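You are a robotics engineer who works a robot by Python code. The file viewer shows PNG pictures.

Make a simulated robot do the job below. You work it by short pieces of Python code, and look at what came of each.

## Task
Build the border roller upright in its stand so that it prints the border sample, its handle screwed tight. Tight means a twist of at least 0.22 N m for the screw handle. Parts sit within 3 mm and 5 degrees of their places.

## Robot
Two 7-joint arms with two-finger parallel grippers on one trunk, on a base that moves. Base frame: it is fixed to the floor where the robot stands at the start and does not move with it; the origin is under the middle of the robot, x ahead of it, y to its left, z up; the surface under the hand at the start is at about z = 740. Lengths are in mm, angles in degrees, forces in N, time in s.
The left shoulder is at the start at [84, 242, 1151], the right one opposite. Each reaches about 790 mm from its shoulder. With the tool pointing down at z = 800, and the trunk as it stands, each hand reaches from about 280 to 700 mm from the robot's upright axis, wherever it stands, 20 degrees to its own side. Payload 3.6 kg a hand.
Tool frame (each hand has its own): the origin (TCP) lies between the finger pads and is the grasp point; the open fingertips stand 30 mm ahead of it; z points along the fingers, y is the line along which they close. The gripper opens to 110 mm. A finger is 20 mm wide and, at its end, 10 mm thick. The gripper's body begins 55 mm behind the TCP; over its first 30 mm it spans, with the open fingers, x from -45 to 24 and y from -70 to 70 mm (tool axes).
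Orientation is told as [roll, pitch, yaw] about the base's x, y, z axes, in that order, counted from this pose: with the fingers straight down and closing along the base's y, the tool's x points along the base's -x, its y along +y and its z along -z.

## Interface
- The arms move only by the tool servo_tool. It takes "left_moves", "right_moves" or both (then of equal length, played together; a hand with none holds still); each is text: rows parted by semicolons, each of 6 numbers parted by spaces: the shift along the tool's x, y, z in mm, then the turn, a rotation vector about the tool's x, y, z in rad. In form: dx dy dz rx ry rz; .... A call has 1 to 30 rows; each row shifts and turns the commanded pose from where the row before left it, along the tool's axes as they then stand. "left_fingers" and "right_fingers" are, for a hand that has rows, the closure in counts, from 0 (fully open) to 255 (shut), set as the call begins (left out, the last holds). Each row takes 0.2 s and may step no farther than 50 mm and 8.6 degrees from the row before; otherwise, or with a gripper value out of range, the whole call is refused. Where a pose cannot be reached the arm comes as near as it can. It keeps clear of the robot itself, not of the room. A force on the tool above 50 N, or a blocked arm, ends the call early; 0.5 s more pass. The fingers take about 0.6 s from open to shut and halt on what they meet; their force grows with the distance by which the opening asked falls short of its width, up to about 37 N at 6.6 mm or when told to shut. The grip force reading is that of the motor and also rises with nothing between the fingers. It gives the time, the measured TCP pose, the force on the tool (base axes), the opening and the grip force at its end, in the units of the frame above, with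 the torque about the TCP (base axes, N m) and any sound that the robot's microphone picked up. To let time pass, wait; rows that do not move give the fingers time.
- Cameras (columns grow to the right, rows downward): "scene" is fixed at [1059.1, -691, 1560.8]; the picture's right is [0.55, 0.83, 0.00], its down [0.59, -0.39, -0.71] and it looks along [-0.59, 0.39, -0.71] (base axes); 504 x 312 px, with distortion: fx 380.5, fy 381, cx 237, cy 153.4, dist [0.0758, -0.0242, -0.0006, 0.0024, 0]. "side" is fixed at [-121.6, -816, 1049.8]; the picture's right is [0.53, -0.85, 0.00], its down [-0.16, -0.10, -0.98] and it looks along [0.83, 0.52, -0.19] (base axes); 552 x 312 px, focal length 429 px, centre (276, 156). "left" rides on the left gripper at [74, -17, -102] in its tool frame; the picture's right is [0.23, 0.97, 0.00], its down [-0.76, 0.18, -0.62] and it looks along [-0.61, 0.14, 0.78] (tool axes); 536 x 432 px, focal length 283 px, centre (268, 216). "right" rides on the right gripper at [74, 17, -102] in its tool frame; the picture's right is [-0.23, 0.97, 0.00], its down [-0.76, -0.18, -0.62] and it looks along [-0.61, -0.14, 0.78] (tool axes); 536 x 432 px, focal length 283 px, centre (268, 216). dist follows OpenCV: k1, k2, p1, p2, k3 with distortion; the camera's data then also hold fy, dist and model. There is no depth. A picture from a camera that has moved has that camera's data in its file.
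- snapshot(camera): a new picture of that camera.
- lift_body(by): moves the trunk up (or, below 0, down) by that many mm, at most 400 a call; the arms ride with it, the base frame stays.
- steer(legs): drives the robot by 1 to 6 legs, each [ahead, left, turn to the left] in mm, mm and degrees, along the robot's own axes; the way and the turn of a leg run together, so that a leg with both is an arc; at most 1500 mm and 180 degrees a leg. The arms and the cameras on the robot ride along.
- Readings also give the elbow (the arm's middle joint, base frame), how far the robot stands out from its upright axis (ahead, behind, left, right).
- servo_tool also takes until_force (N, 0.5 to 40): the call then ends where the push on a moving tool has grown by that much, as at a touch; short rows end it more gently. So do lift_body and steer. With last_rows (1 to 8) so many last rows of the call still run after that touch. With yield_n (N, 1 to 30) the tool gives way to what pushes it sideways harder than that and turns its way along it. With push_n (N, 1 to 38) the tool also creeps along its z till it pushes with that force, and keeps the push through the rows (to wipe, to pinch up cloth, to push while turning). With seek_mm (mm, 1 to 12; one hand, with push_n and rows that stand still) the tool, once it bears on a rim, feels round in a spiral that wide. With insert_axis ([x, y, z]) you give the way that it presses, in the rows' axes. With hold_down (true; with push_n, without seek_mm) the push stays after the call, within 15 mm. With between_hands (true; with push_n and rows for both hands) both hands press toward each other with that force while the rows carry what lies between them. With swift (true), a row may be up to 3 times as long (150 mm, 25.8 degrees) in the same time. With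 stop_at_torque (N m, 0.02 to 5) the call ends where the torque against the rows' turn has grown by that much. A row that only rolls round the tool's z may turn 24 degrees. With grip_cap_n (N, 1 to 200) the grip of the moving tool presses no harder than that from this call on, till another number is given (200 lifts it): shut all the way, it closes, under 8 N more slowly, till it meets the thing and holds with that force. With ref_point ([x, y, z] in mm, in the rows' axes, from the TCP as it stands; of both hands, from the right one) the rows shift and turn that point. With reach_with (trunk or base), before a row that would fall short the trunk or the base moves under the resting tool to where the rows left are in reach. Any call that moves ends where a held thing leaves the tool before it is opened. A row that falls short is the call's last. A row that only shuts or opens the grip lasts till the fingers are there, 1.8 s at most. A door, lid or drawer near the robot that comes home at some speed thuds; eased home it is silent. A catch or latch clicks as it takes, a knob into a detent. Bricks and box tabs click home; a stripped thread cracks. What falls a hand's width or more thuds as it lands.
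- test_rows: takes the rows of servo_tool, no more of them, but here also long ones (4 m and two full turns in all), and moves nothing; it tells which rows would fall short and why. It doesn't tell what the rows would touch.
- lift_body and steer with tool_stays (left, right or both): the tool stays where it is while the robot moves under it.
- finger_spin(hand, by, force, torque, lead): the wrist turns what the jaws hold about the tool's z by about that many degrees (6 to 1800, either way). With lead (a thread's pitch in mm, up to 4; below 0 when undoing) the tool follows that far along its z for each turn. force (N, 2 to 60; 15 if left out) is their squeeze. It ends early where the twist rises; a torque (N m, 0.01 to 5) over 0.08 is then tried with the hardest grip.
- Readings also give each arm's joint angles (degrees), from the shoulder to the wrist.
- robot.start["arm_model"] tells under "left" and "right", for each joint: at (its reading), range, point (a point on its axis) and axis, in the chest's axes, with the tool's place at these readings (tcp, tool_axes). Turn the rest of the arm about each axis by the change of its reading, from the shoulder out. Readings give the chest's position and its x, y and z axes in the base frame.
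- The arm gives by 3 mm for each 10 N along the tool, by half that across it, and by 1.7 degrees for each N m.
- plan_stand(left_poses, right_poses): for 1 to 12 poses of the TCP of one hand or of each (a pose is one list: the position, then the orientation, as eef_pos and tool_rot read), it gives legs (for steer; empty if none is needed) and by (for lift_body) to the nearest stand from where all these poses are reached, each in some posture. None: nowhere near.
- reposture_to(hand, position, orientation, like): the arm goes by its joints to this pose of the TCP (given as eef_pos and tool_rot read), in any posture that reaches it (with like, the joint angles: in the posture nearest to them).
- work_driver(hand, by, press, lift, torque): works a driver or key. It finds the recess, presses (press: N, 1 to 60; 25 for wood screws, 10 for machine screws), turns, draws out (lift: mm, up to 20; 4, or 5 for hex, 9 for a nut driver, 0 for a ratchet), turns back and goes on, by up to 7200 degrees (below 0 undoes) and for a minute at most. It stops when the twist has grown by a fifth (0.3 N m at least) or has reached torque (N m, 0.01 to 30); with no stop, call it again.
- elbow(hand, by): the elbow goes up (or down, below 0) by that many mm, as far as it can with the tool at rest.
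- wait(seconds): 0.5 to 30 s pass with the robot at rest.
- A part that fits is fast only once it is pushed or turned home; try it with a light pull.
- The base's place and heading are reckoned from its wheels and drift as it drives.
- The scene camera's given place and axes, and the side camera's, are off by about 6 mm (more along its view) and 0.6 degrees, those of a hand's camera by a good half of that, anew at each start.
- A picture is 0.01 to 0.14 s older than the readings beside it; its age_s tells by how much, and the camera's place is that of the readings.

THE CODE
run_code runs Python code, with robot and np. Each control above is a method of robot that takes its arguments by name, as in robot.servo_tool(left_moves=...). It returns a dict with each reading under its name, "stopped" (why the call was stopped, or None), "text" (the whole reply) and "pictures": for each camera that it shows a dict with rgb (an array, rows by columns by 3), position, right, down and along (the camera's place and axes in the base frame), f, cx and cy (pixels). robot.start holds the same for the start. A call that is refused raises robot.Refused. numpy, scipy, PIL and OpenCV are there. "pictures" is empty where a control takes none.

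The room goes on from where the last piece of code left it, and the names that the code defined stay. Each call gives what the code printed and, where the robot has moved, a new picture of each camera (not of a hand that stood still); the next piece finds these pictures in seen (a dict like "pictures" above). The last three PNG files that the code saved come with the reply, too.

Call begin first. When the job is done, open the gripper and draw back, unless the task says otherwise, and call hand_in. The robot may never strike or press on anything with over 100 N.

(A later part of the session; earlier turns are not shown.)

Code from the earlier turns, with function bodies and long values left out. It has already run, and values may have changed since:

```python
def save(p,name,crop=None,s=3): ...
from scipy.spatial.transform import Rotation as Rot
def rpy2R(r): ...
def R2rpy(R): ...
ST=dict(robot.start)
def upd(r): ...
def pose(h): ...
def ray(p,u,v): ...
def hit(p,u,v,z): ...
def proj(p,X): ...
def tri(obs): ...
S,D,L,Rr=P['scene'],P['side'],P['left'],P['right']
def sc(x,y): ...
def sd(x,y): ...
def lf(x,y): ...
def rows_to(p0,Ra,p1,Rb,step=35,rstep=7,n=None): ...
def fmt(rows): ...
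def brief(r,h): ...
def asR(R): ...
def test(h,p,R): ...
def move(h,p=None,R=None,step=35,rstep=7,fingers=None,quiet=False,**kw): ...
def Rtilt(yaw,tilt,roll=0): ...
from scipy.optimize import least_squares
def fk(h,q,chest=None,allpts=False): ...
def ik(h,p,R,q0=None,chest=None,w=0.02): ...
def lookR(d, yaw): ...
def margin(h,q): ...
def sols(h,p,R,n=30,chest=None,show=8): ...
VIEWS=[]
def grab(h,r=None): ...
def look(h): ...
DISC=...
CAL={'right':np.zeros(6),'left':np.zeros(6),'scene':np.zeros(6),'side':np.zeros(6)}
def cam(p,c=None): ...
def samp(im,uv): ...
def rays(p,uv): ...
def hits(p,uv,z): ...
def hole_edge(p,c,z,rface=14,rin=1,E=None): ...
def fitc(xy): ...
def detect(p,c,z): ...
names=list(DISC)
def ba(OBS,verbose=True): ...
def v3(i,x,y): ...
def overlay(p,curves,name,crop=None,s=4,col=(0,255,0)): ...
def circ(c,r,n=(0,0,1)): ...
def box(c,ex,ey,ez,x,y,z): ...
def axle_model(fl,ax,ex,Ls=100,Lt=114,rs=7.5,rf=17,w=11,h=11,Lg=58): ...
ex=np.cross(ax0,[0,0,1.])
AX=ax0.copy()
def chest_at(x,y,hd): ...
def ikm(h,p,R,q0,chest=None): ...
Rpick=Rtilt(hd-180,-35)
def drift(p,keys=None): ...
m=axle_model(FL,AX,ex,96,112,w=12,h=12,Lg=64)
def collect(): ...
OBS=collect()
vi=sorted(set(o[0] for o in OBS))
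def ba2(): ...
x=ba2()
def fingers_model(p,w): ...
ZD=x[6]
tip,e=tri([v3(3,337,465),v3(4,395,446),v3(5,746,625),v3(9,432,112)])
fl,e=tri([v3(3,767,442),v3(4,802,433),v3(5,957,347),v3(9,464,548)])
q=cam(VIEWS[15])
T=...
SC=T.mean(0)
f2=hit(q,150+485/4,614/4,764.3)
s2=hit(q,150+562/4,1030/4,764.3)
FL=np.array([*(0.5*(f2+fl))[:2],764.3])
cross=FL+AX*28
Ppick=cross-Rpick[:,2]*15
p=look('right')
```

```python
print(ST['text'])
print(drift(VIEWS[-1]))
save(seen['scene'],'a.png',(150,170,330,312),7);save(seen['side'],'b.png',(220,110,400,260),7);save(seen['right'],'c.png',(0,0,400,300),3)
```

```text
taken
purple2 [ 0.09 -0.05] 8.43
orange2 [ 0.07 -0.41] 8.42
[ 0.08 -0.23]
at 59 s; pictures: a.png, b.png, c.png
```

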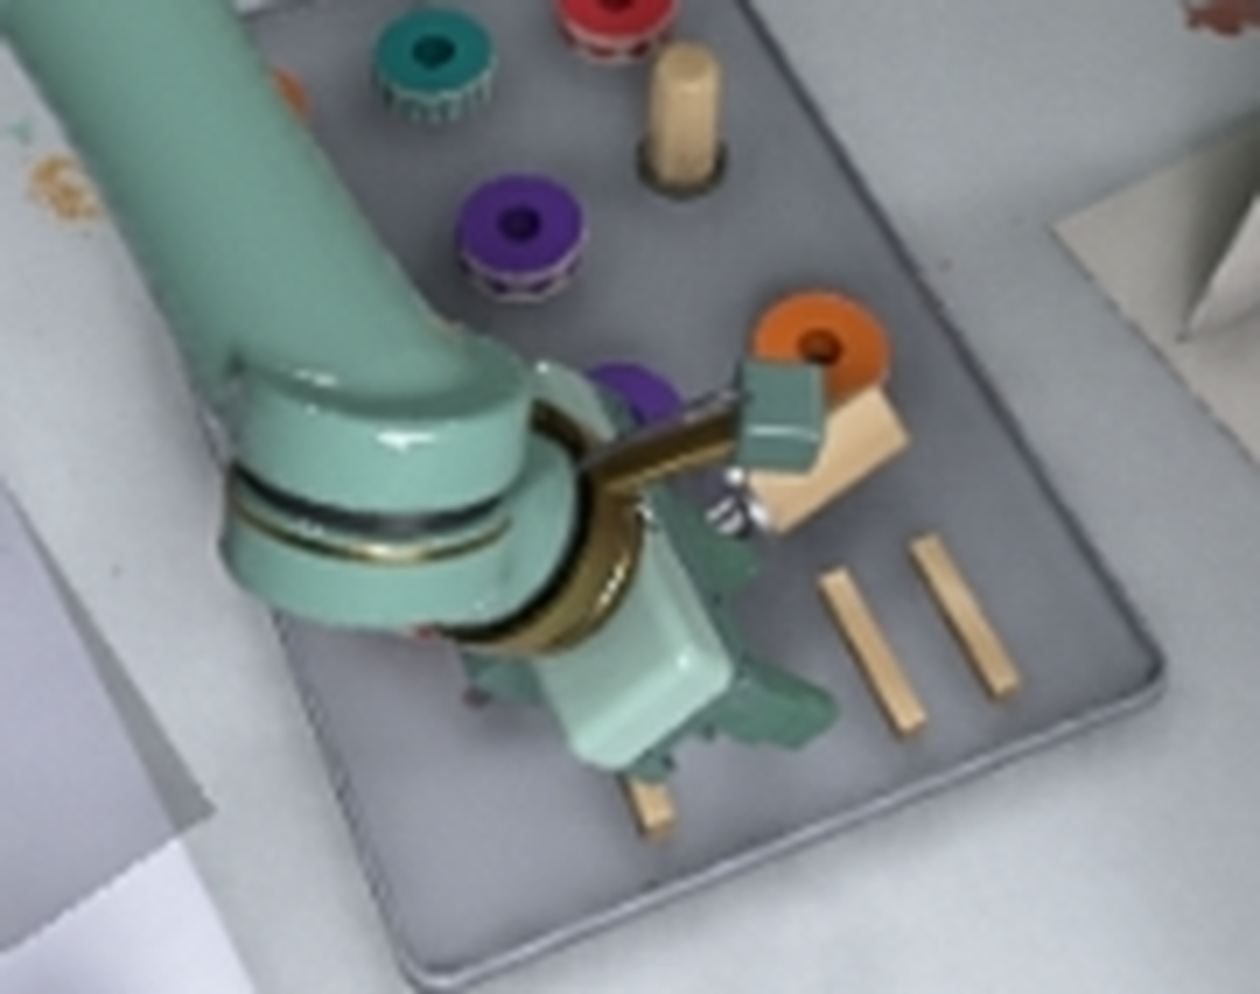

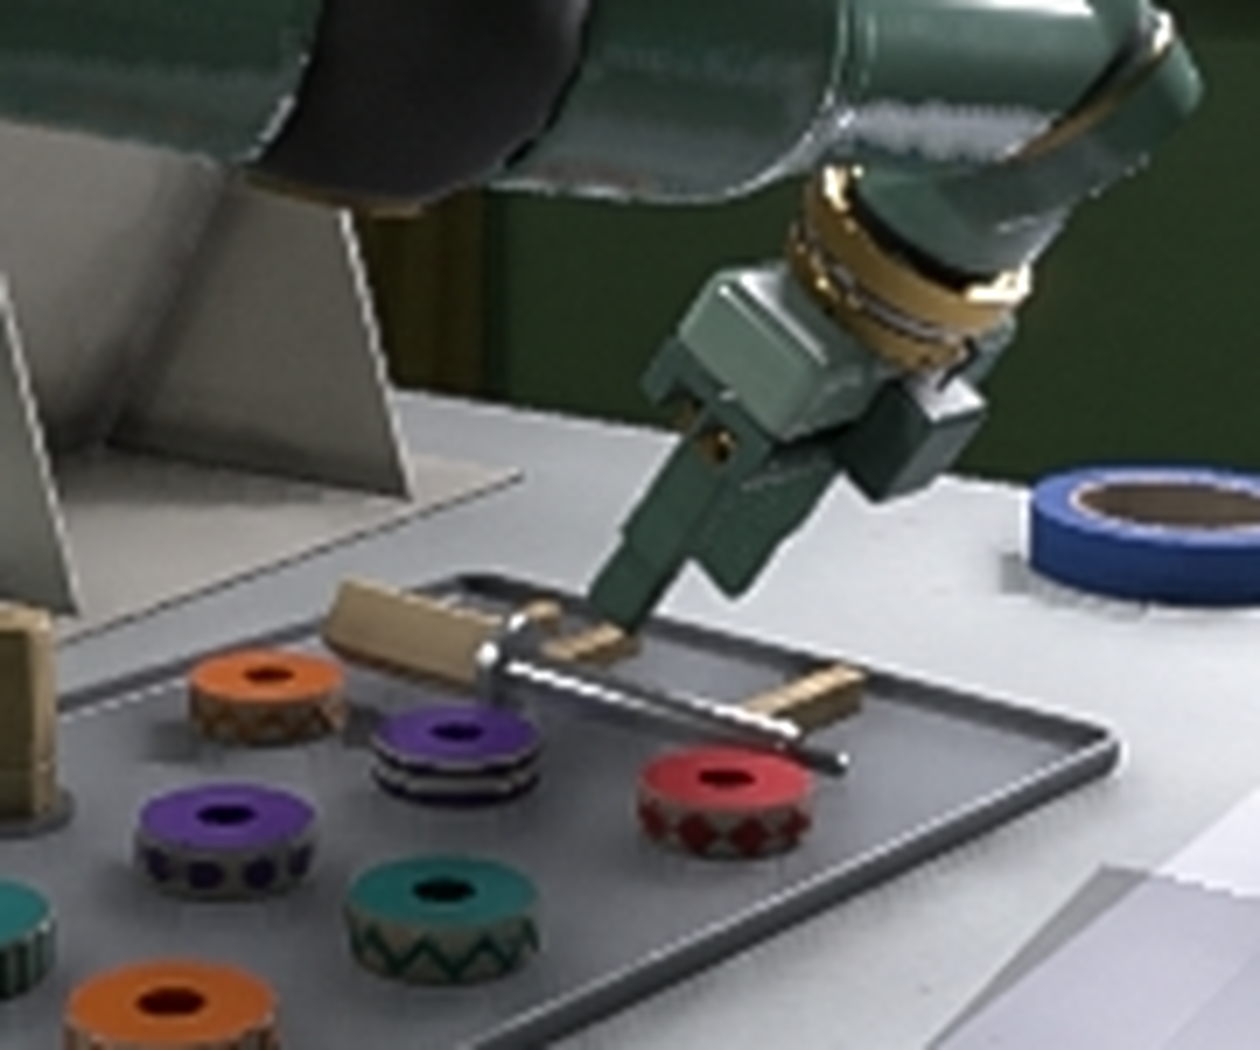

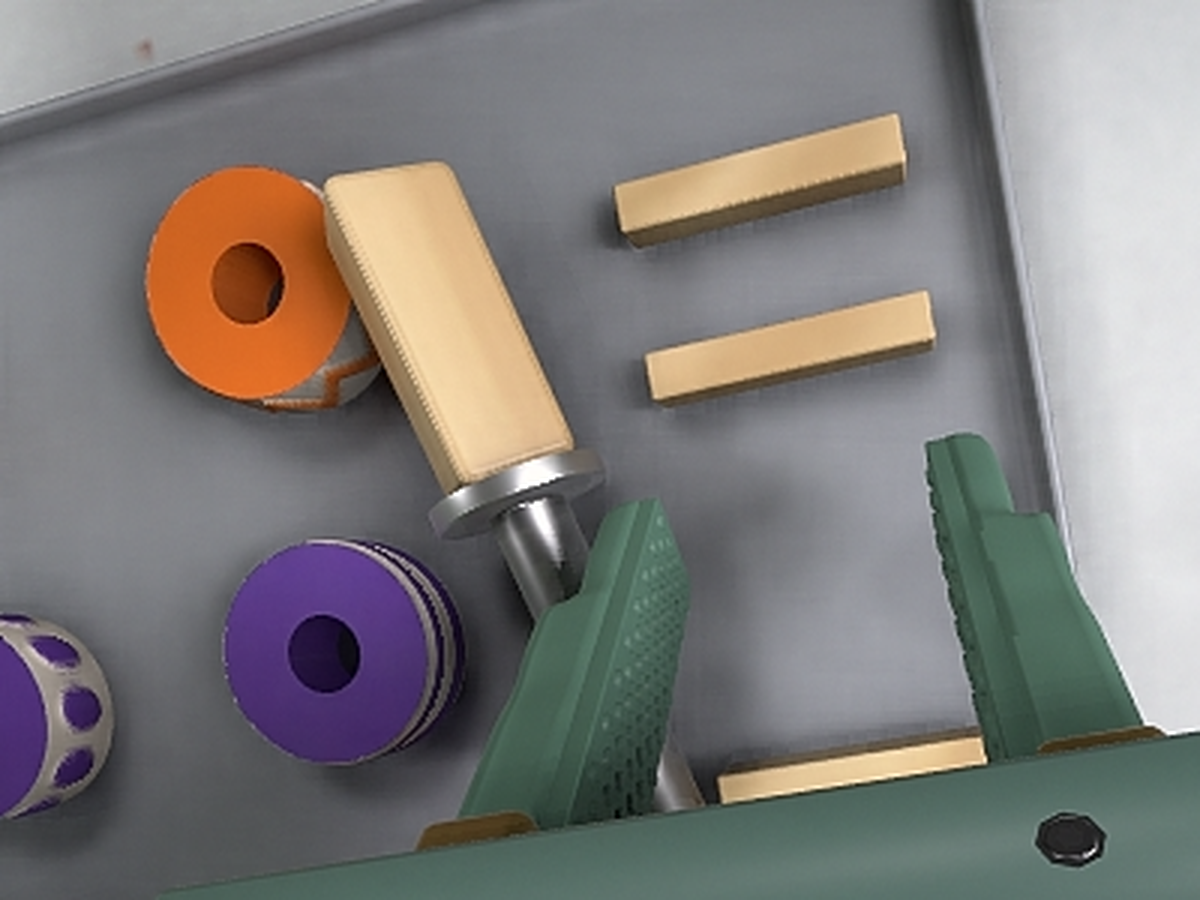

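```python
print(ST['right_joint angles'],ST['chest position'])
p0,_=pose('right')
r=move('right',p0+[0,0,60],Rpick,step=10);print(r['text'])
move('right',[665,-400,870],Rtilt(-92,-15),step=20,rstep=5,fingers=0);a=look('right')
move('right',[660,-390,870],Rtilt(0,5),step=20);b=look('right')
move('right',[650,-400,870],Rtilt(88,0),step=20);c=look('right')
print(len(VIEWS))
save(a,'a.png',(60,0,476,300),3);save(b,'b.png',(60,0,476,300),3);save(c,'c.png',(60,0,476,300),3)
```

```text
[92.7, 43.1, -80.2, 40.7, 147.3, -95.0, 120.6] [142.6, -44.7, 1058.2]
t=60.4 right [707.3, -412.4, 862.1] [0.1, 35.0, -100.6] F [0.9, -0.7, 0.2] T [0.03, 0.04, -0.02] w 45.5 g 0.2 
time_s: 60.4
left_eef_pos: [469.2, 246.1, 1000.7]
left_tool_rot: [0.1, 0.3, -70.0]
left_ft_force: [0.0, -0.5, 0.8]
left_ft_torque: [0.0, -0.01, -0.05]
left_width: 110.1
left_finger_force: 0.0
left_joint angles: [137.3, 65.8, -97.7, 122.7, 155.5, -125.2, 32.0]
left_elbow: [299.1, 467.5, 1129.1]
right_eef_pos: [707.3, -412.4, 862.1]
right_tool_rot: [0.1, 35.0, -100.6]
right_ft_force: [0.9, -0.7, 0.2]
right_ft_torque: [0.03, 0.04, -0.02]
right_width: 45.5
right_finger_force: 0.2
right_joint angles: [98.6, 45.2, -79.7, 45.0, 148.7, -100.8, 128.8]
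right_elbow: [398.6, -488.4, 1025.8]
right joints allow a turn about the tool's z of: [50.0, -320.0]
trunk travel left (down, up): [-172.0, 591.0]
robot x, y, heading: [35.3, -46.7, -0.1]
stands out: [721.0, 307.0, 581.0, 534.0]
chest position: [142.5, -44.7, 1058.2]
chest axes: [[0.9584, -0.0007, -0.2853], [0.0007, 1.0, 0.0], [0.2853, -0.0002, 0.9584]]
t=61.8 right [665.3, -401.3, 870.1] [0.3, 15.0, -91.8] F [0.0, 0.2, -0.1] T [0.0, 0.0, -0.01] w 109.9 g 0.1 
t=65.5 right [656.8, -390.0, 868.3] [0.0, -4.8, 0.0] F [0.1, -0.8, -0.3] T [0.04, 0.05, 0.01] w 109.9 g 0.1 
t=69.0 right [652.0, -398.8, 871.7] [0.0, 0.2, 87.9] F [0.3, -0.3, 0.1] T [-0.01, 0.01, 0.04] w 109.9 g 0.0 
20
at 69 s; pictures: scene, right, side, a.png, b.png, c.png
```

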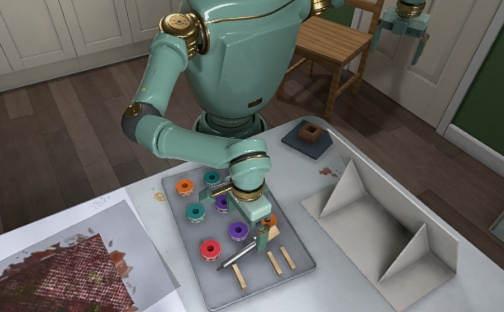

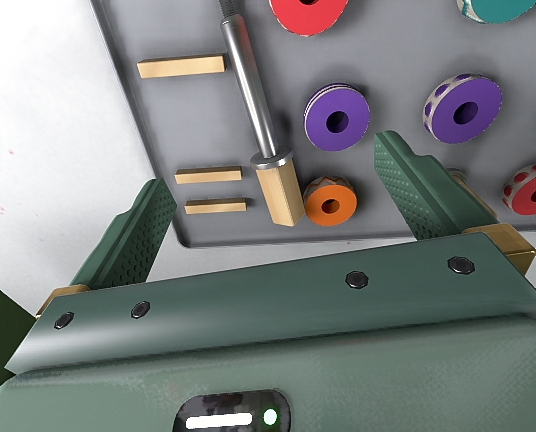

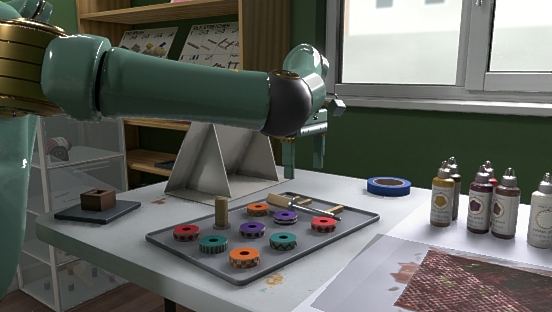

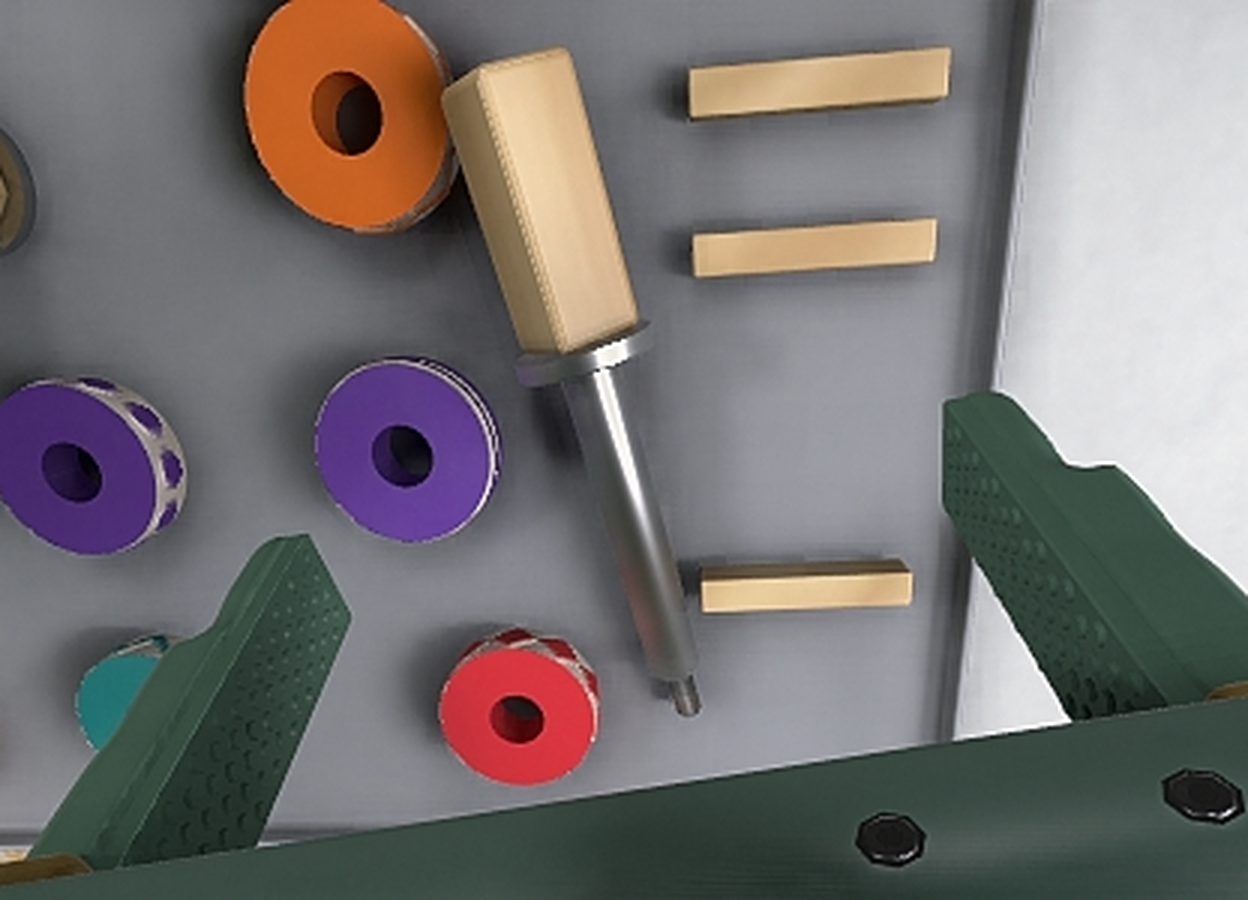

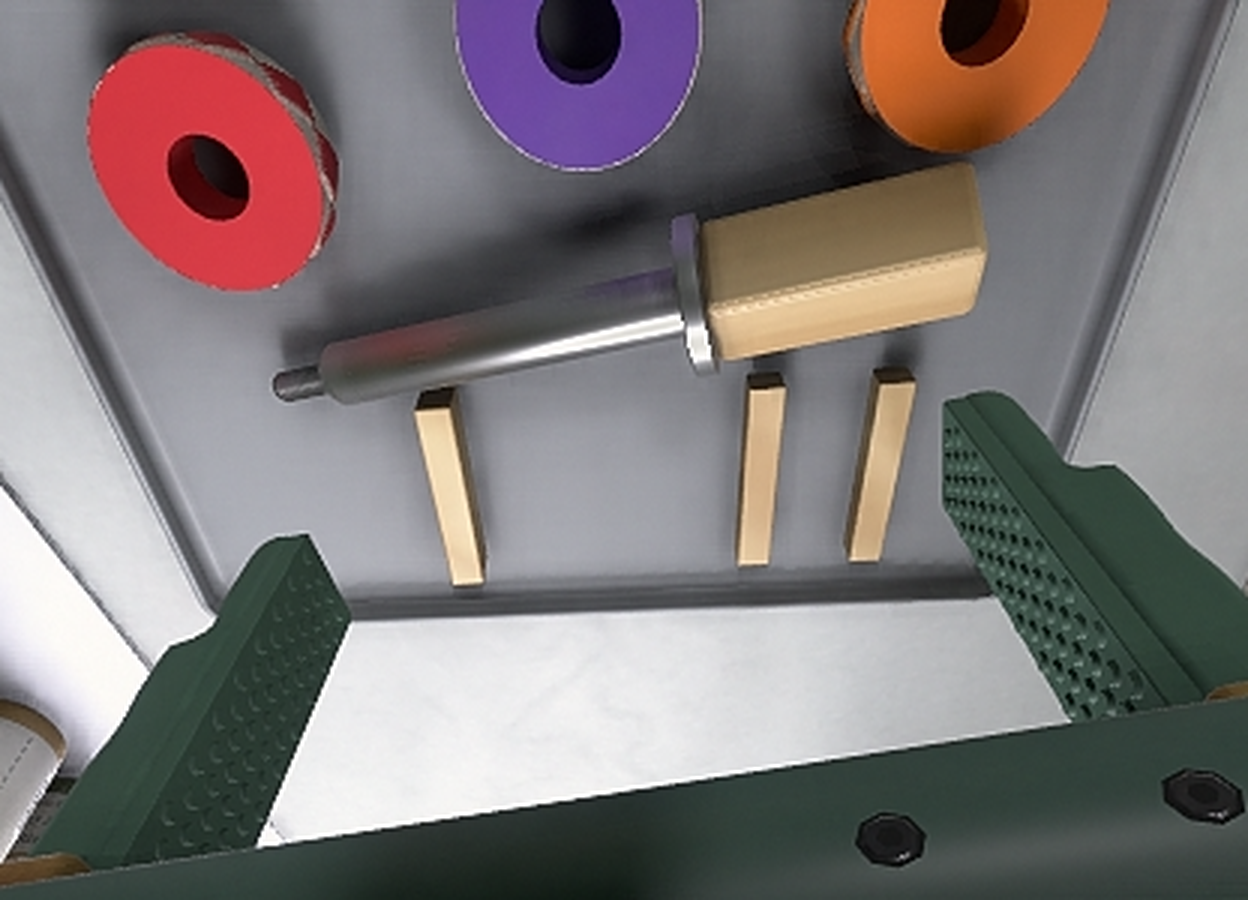

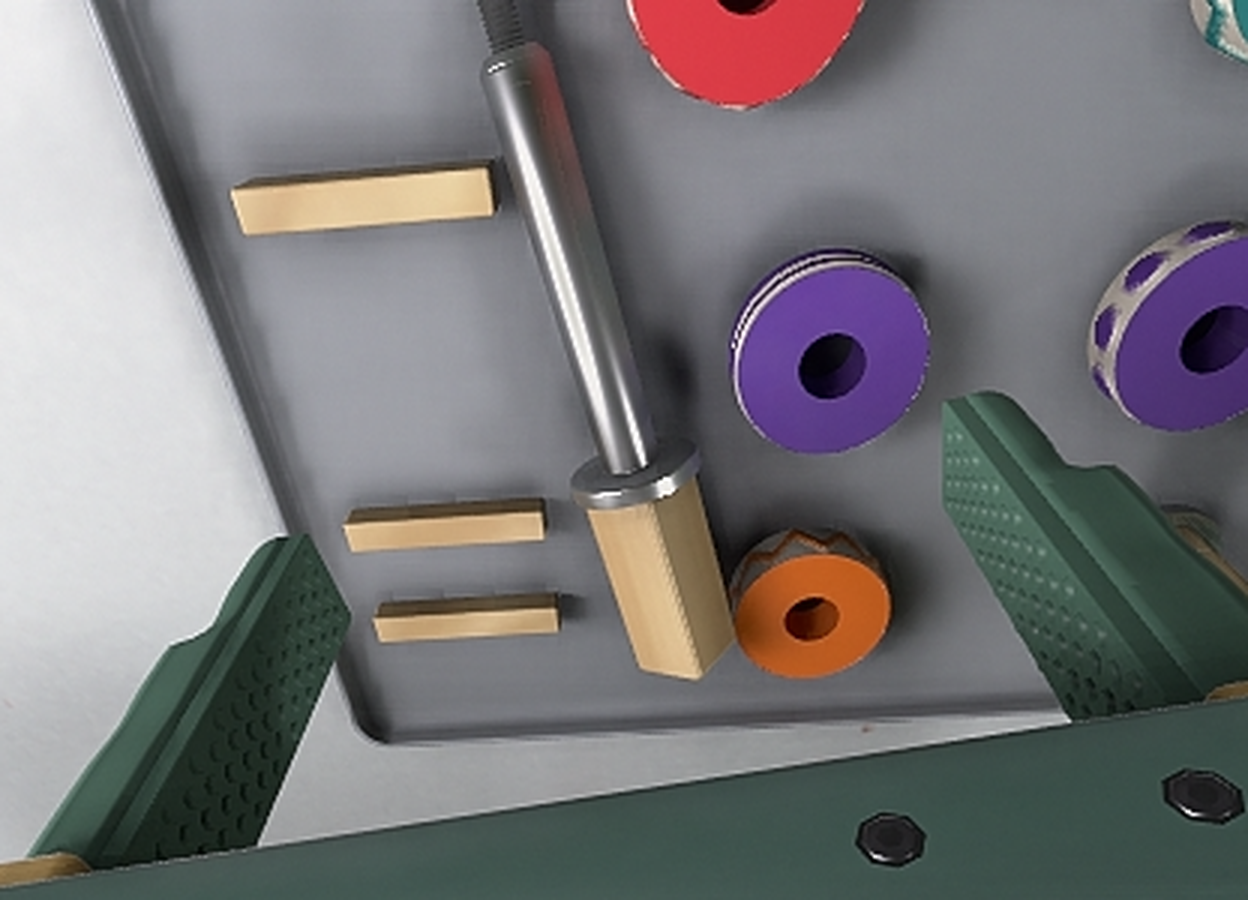

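```python
for i in(17,18,19): print(i,drift(VIEWS[i]))
tip,e=tri([v3(17,686,708),v3(18,279,385)]);print(tip,e)
sh,e=tri([v3(17,671,672),v3(18,328,375),v3(19,514,60)]);print(sh,e)
fl,e=tri([v3(17,587,367),v3(18,684,297),v3(19,632,466)]);print(fl,e)
k1,e=tri([v3(17,478,68),v3(18,986,249),v3(19,697,680)]);print(k1,e)
k2,e=tri([v3(17,566,47),v3(18,972,313),v3(19,641,664)]);print(k2,e)
k3,e=tri([v3(17,443,93),v3(18,972,163),v3(19,735,640)]);print(k3,e)
end=(k2+k3)/2
ax=(tip-end)/np.linalg.norm(tip-end);print(ax,np.degrees(np.arcsin(ax[2])),np.degrees(np.arctan2(-ax[1],-ax[0])),np.linalg.norm(tip-end),np.linalg.norm(k2-k3),np.linalg.norm(k1-k2),np.linalg.norm(k1-k3))
FL2=end+ax*((fl-end)@ax);print(FL2,(fl-end)@ax)
e1=(k2-k1)/np.linalg.norm(k2-k1);e2=np.cross(ax,k1-k3);e2/=np.linalg.norm(e2);e2*=np.sign(e1@e2);exx=e1+e2;exx-=ax*(exx@ax);exx/=np.linalg.norm(exx);print(e1,e2,np.degrees(np.arcsin(exx[2])))
m=axle_model(FL2,ax,exx,96,112,w=12,h=12,Lg=64)
overlay(VIEWS[17],m,'a.png',(180,0,320,250),4);overlay(VIEWS[18],m,'b.png',(140,40,400,150),5);overlay(VIEWS[19],m,'c.png',(190,0,330,240),4)
```

```text
orange1 [0.21 0.56] 8.45
purple1 [0.17 0.43] 8.44
purple2 [-0.04  0.4 ] 8.4
orange2 [0.06 0.33] 8.41
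red2 [-0.1  0.5] 8.37
17 [0.06 0.44]
red2 [ 0.35 -2.06] 8.45
18 [ 0.35 -2.06]
purple1 [ 0.24 -0.11] 8.41
purple2 [ 0.14 -0.23] 8.43
orange2 [ 0.22 -0.08] 8.38
19 [ 0.2  -0.14]
[ 658.43 -480.63  748.58] [array([0.4, 1.8]), array([ 2. , -0.9])]
[ 657.49 -464.38  754.06] [array([0.6, 1.5]), array([ 2.3, -0. ]), array([ 1.1, -0.9])]
[ 656.55 -371.61  761.65] [array([-0.1,  0.7]), array([1.7, 0.9]), array([ 0.5, -1. ])]
[ 653.18 -308.9   781.18] [array([1.1, 1.6]), array([2. , 0.3]), array([ 0.6, -0.4])]
[ 671.09 -307.57  768.45] [array([1.4, 2. ]), array([ 0.9, -1.5]), array([-0.2,  0.9])]
[ 641.09 -307.34  764.36] [array([0.4, 1.4]), array([ 1.7, -0.3]), array([-0.1, -0.2])]
[ 0.01 -0.99 -0.1 ] -5.877334962127536 90.77337625167291 174.1023223292877 30.276606023314983 22.011191883956027 20.774719008659496
[ 656.95 -371.42  759.82] 64.30606801887082
[ 0.81  0.06 -0.58] [ 0.81  0.07 -0.58] -35.29038131059605
at 69 s; pictures: a.png, b.png, c.png
```

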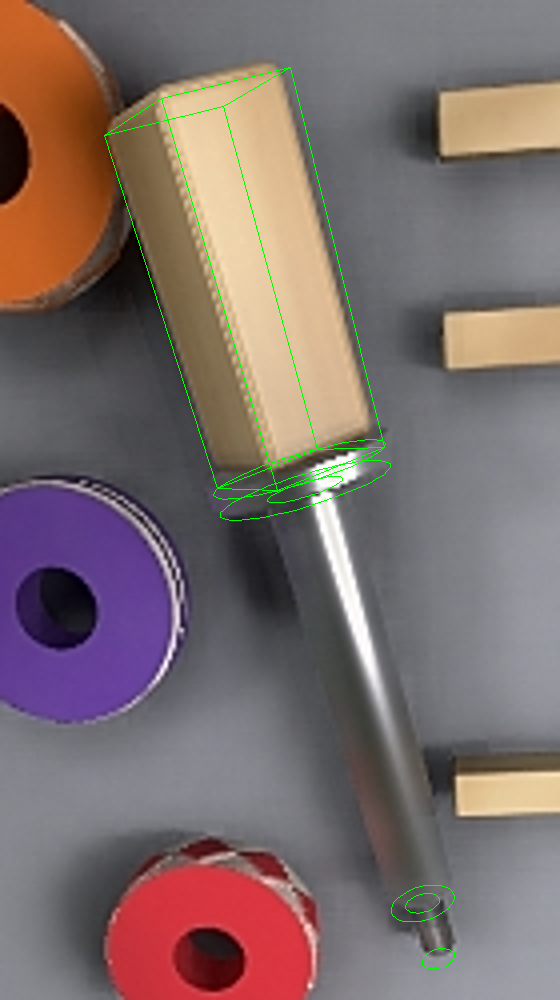

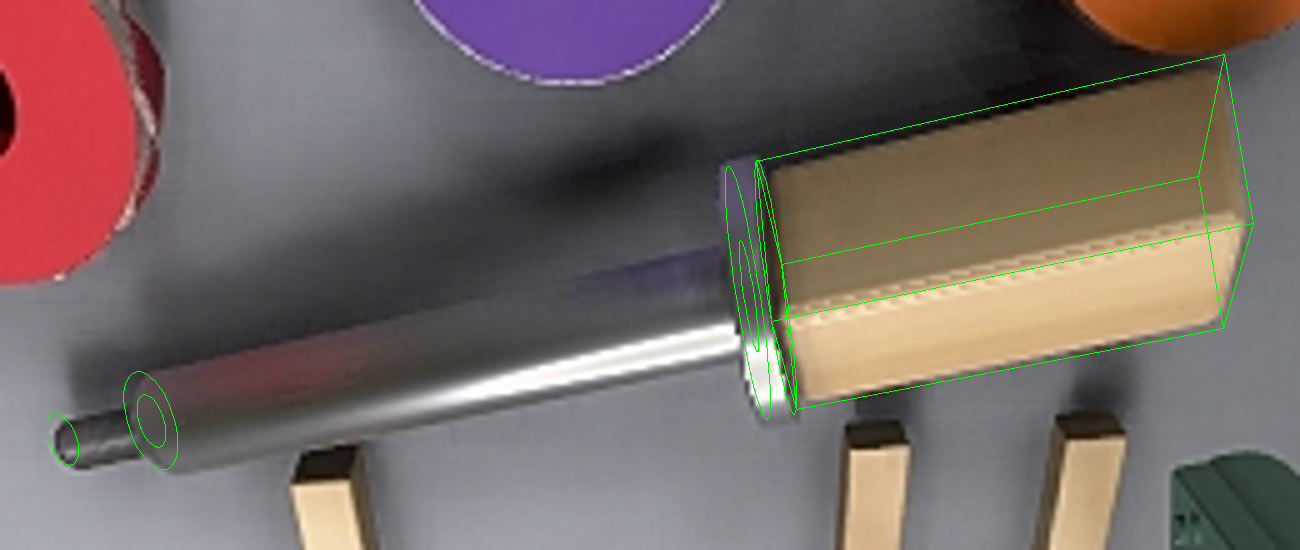

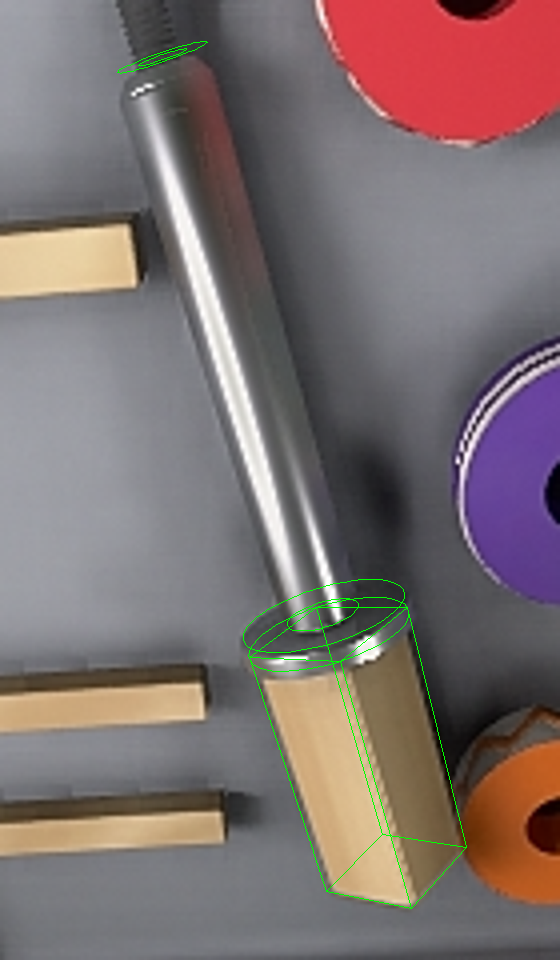

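```python
FL=np.array([656.8,-370.8,760.]);hd=90.8;pit=np.radians(6.2)
AX=-np.array([np.cos(np.radians(hd))*np.cos(pit),np.sin(np.radians(hd))*np.cos(pit),np.sin(pit)])
EX=exx-AX*(exx@AX);EX/=np.linalg.norm(EX)
Rpick=Rtilt(hd-180,-40)
cross=FL+AX*30
Ppick=cross-Rpick[:,2]*(774.3-cross[2])/np.cos(np.radians(40));print(cross,Ppick)
move('right',[650,-410,880],Rtilt(0,0),quiet=True)
move('right',Ppick+[0,0,90],Rpick,fingers=172);print(ST['right_joint angles'])
move('right',Ppick+[0,0,50],Rpick,step=10,until_force=5)
p=look('right');print(drift(p),ST['right_eef_pos'])
overlay(p,axle_model(FL,AX,EX,96,112,w=12,h=12,Lg=64)+fingers_model(p,ST['right_width']),'a.png',(150,0,400,270),4)
```

```text
[ 657.22 -400.62  756.76] [ 657.42 -415.34  774.3 ]
t=75.7 right [657.5, -413.6, 864.5] [0.2, 40.0, -88.9] F [0.5, 0.4, -1.0] T [-0.04, 0.0, 0.04] w 35.5 g 0.1 
[95.0, 52.4, -77.0, 54.6, 156.6, -108.0, 124.2]
t=77.7 right [657.8, -417.3, 823.9] [0.0, 40.0, -89.4] F [1.2, 0.7, -0.1] T [0.0, 0.01, -0.02] w 35.5 g 0.0 
purple1 [-0.97  0.78] 8.49
purple2 [-0.77  0.8 ] 8.45
orange2 [-0.79  0.98] 8.42
[-0.84  0.85] [657.3, -417.0, 823.9]
at 78 s; pictures: scene, right, side, a.png
```

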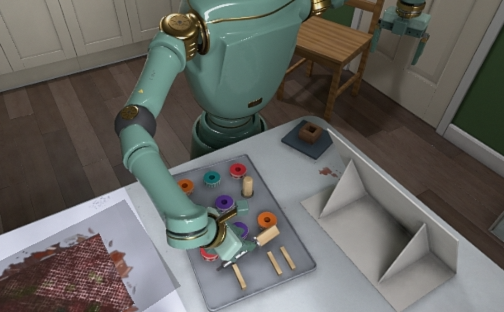

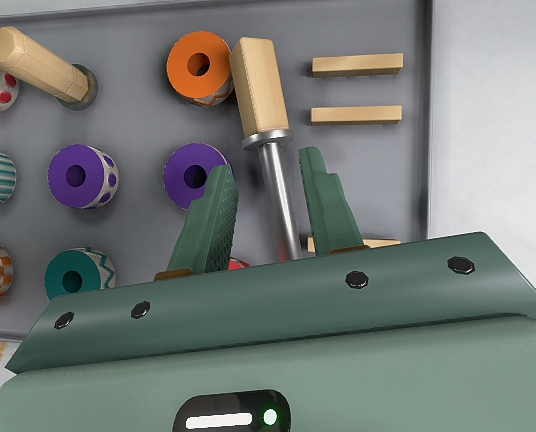

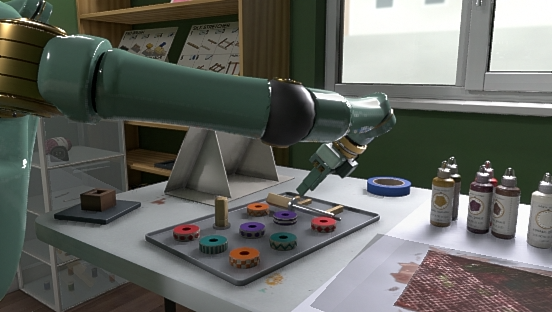

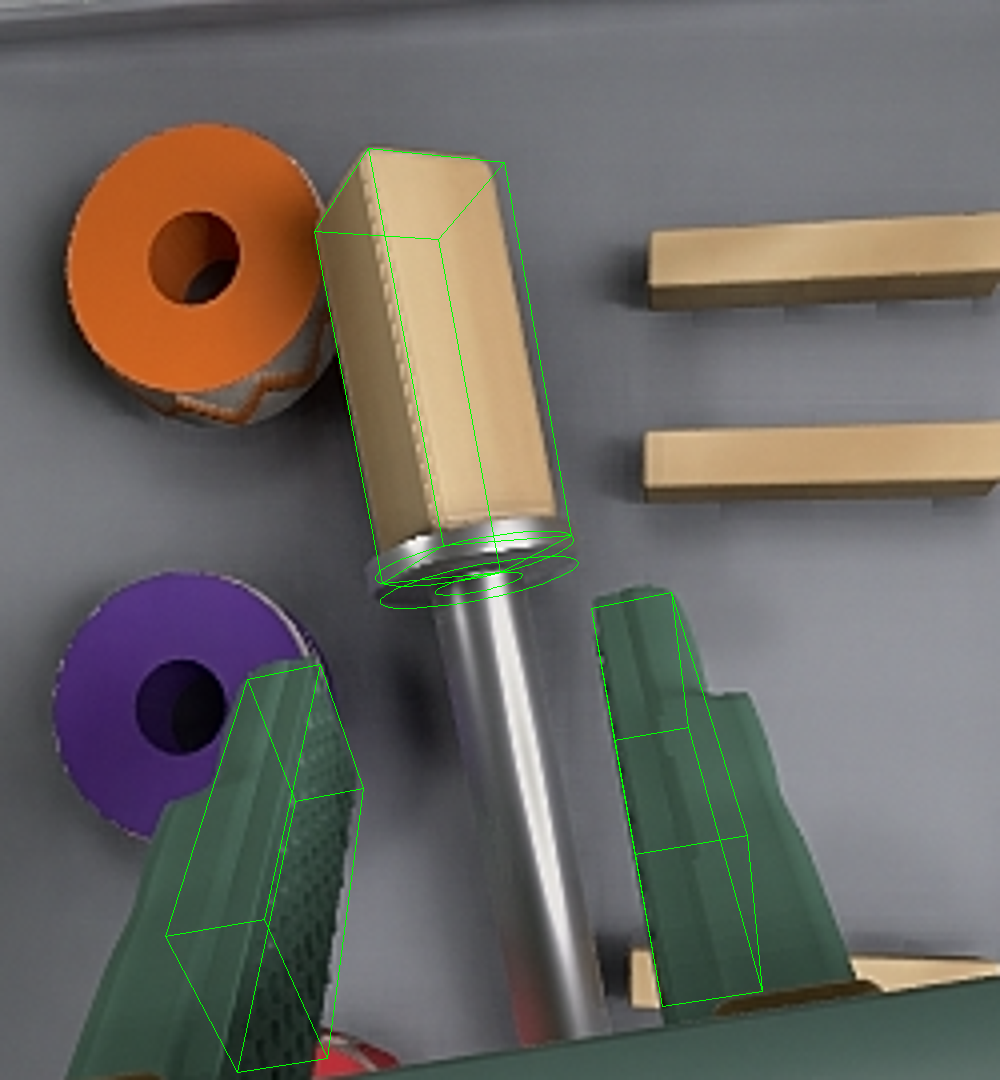

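```python
Ppick=Ppick+[-0.8,0.6,0]
move('right',Ppick+[0,0,24],Rpick,step=6,until_force=4)
p=look('right');print(drift(p),ST['right_eef_pos'])
overlay(p,axle_model(FL,AX,EX,96,112,w=12,h=12,Lg=64)+fingers_model(p,ST['right_width']),'a.png',(150,0,400,270),4)
```

```text
t=79.7 right [656.9, -414.6, 798.2] [-0.1, 40.1, -89.1] F [-0.9, -0.7, 0.9] T [0.03, 0.05, 0.0] w 35.5 g 0.0 
purple1 [-0.58  0.2 ] 8.5
teal2 [-0.57 -0.02] 8.5
orange2 [-0.45  0.24] 8.45
[-0.53  0.14] [657.1, -414.5, 798.4]
at 80 s; pictures: scene, right, side, a.png
```

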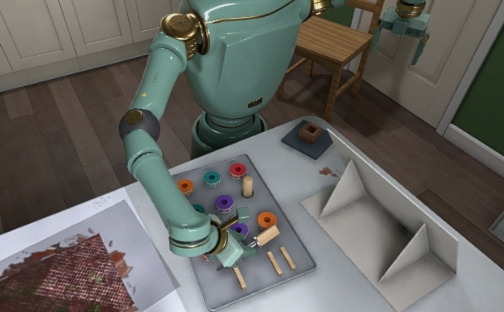

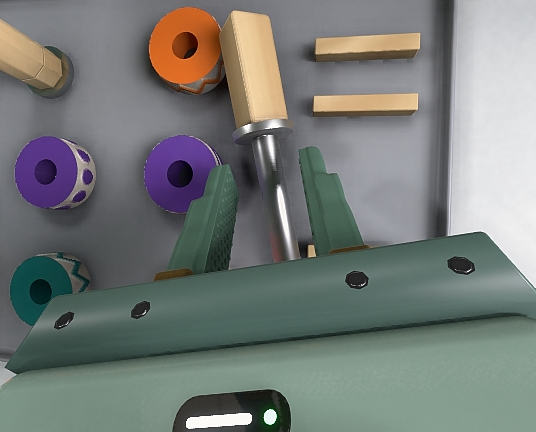

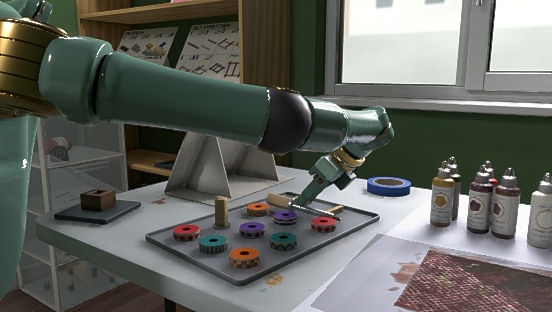

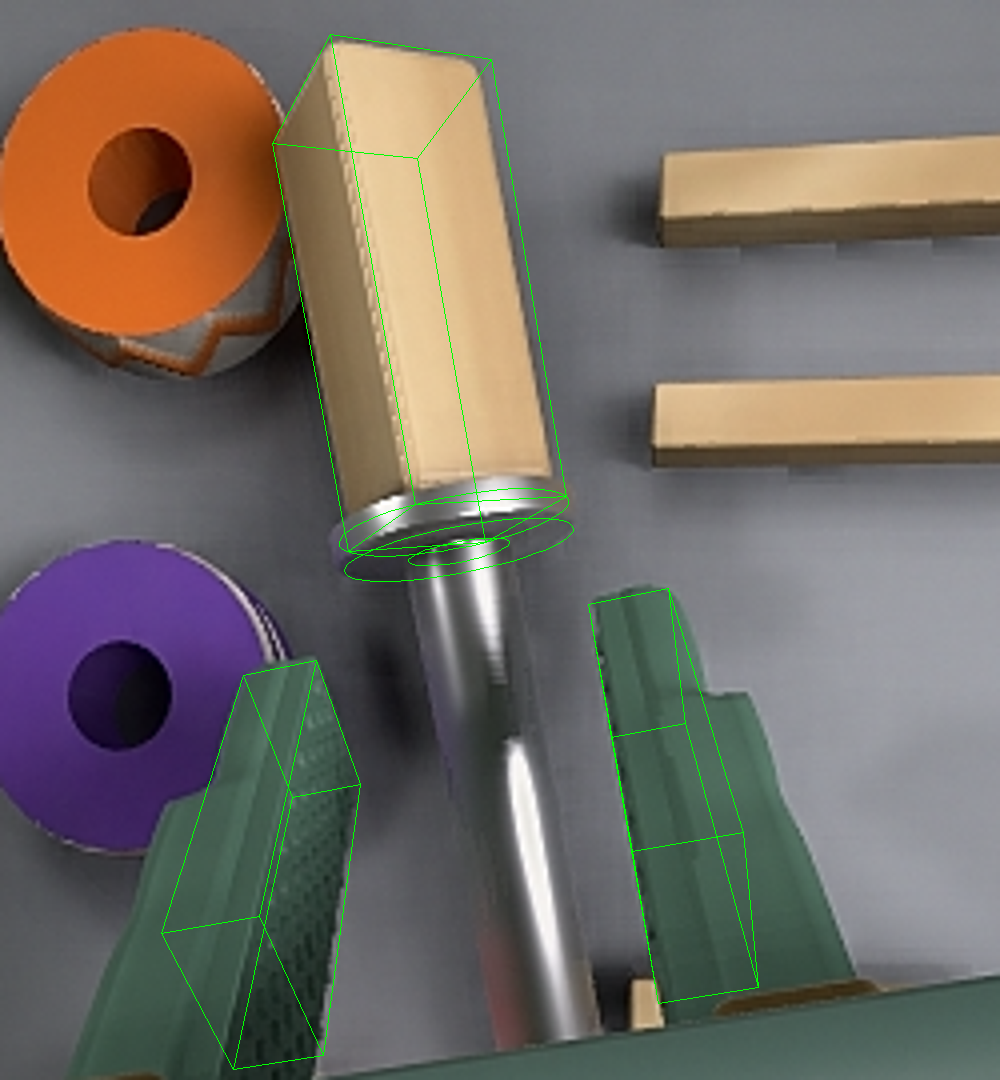

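```python
def grip(h,c,n=5,**kw):
    r=upd(robot.servo_tool(**{h+'_moves':'; '.join(['0 0 0 0 0 0']*n),h+'_fingers':int(c)},**kw));brief(r,h);return r
r=move('right',Ppick,Rpick,step=4,until_force=4)
if not r['stopped']:
    grip('right',255,6,grip_cap_n=12)
    grip('right',255,4,grip_cap_n=200)
p=look('right');print(ST['right_eef_pos'])
overlay(p,axle_model(FL,AX,EX,96,112,w=12,h=12,Lg=64),'a.png',(150,0,400,270),4)
```

```text
t=82.1 right [655.4, -415.0, 774.7] [-0.2, 40.0, -89.6] F [0.1, 0.5, -0.8] T [-0.01, 0.0, 0.01] w 35.5 g 0.0 
t=84.9 right [655.6, -414.6, 774.6] [0.2, 40.2, -89.3] F [-0.2, -0.7, -0.1] T [-0.08, -0.04, 0.01] w 15.4 g 10.6 
t=85.8 right [655.3, -414.9, 774.6] [0.1, 40.0, -89.5] F [-0.5, -1.0, 0.4] T [-0.03, 0.0, 0.02] w 15.1 g 37.5 
[655.3, -415.0, 774.6]
at 86 s; pictures: scene, right, side, a.png
```

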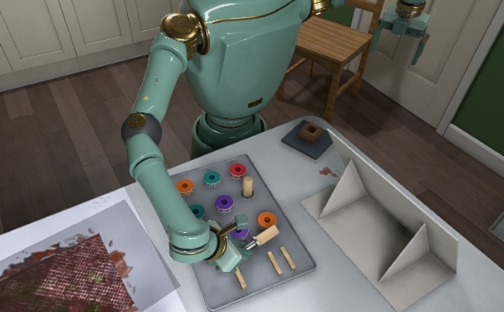

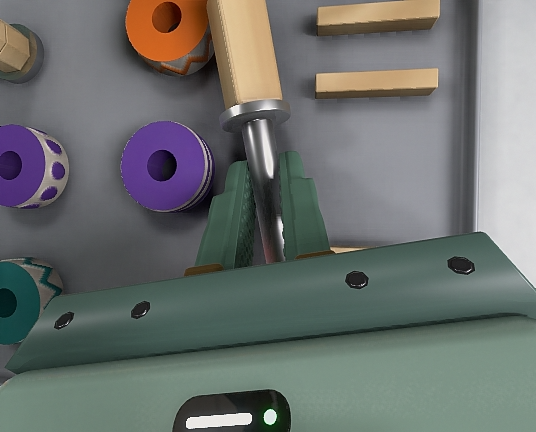

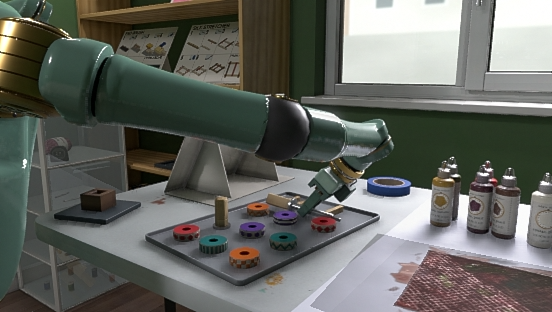

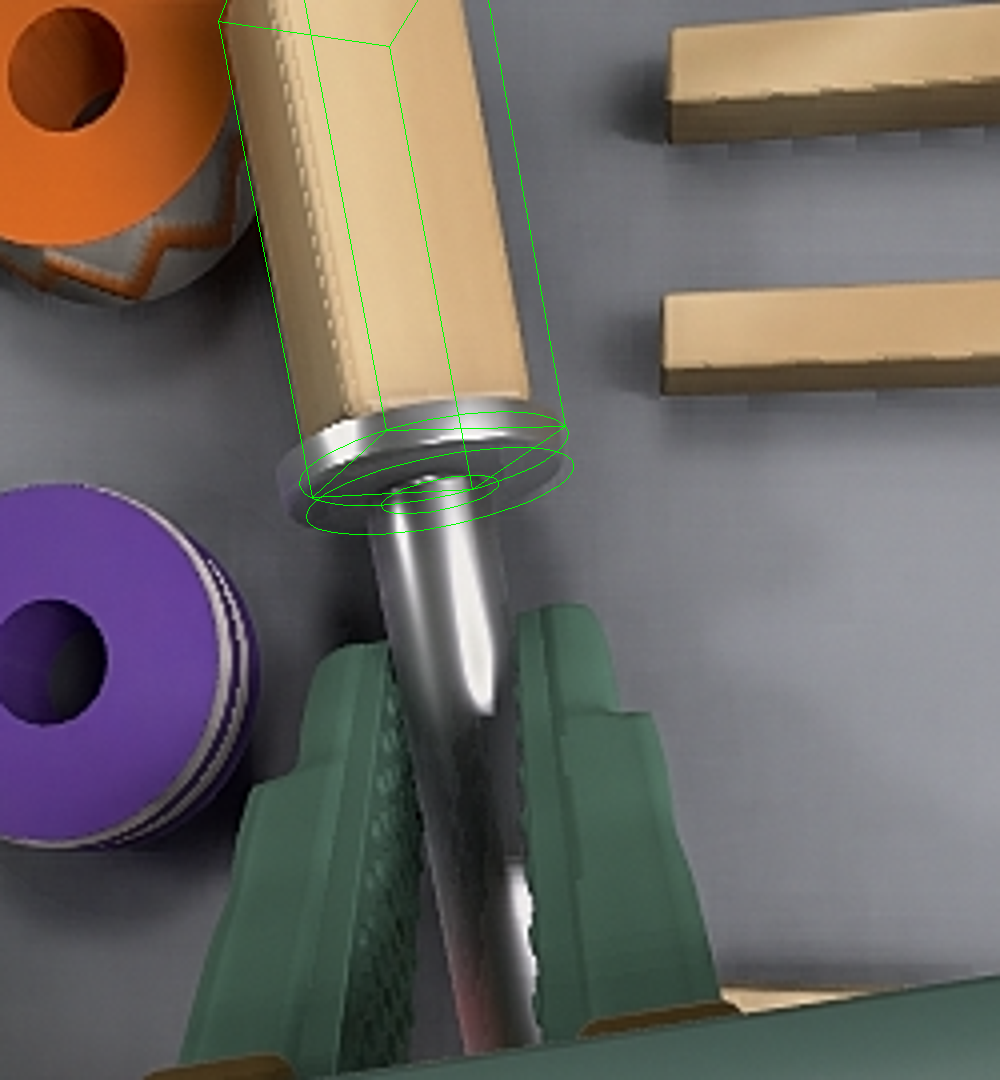

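```python
tp,tR=pose('right')
FLt=tR.T@(FL-tp);AXt=tR.T@AX;EXt=tR.T@EX;print(FLt,AXt,EXt)
G0=VIEWS[-1]
move('right',tp+[1,0,15],None,step=4)
move('right',tp+[0,0,130],None,step=18)
p=look('right');print(drift(p))
FLt[1]=0;AXt[1]=0;AXt/=np.linalg.norm(AXt)
def inhand(p,FLt,AXt,EXt):
    q=p;B=np.stack([p['right'],p['down'],p['along']],1)
    # tool pose from the picture's own camera data
    tR=B@CB[p['hand']].T;tp=p['position']-tR@CP[p['hand']]
    e=EXt-AXt*(EXt@AXt);e/=np.linalg.norm(e)
    return axle_model(tp+tR@FLt,tR@AXt,tR@e,96,112,rs=8,rf=18,w=12,h=12,Lg=64)
CB={};CP={}
for h in('left','right'):
    vs=[v for v in VIEWS if v['hand']==h]
    Bm=np.mean([v['tR'].T@np.stack([v['right'],v['down'],v['along']],1) for v in vs],0);U,_,Vt=np.linalg.svd(Bm);CB[h]=U@Vt
    ps=np.array([v['tR'].T@(v['position']-v['tp']) for v in vs]);CP[h]=ps.mean(0);print(h,CP[h],ps.std(0))
overlay(p,inhand(p,FLt,AXt,EXt),'a.png',(180,0,350,200),6)
```

```text
[24.46  1.82 39.59] [-0.83  0.01 -0.56] [-0.32  0.81  0.49]
t=87.6 right [657.8, -415.2, 789.1] [0.1, 40.0, -89.5] F [0.6, 0.4, -0.7] T [-0.06, 0.03, 0.01] w 15.1 g 36.6 
t=89.3 right [655.2, -414.1, 905.7] [0.1, 40.1, -89.3] F [-0.1, -0.2, -0.3] T [-0.08, 0.01, -0.01] w 15.1 g 36.5 
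red1 [-0.82 -0.85] 8.45
teal1 [-0.76 -0.93] 8.44
orange1 [-0.56 -1.04] 8.46
purple1 [-0.55 -0.73] 8.41
teal2 [-0.43 -0.73] 8.37
[-0.62 -0.86]
left [  74.31  -16.91 -101.97] [0. 0. 0.]
right [  73.5    17.35 -100.58] [1.05 0.84 0.76]
at 90 s; pictures: scene, right, side, a.png
```

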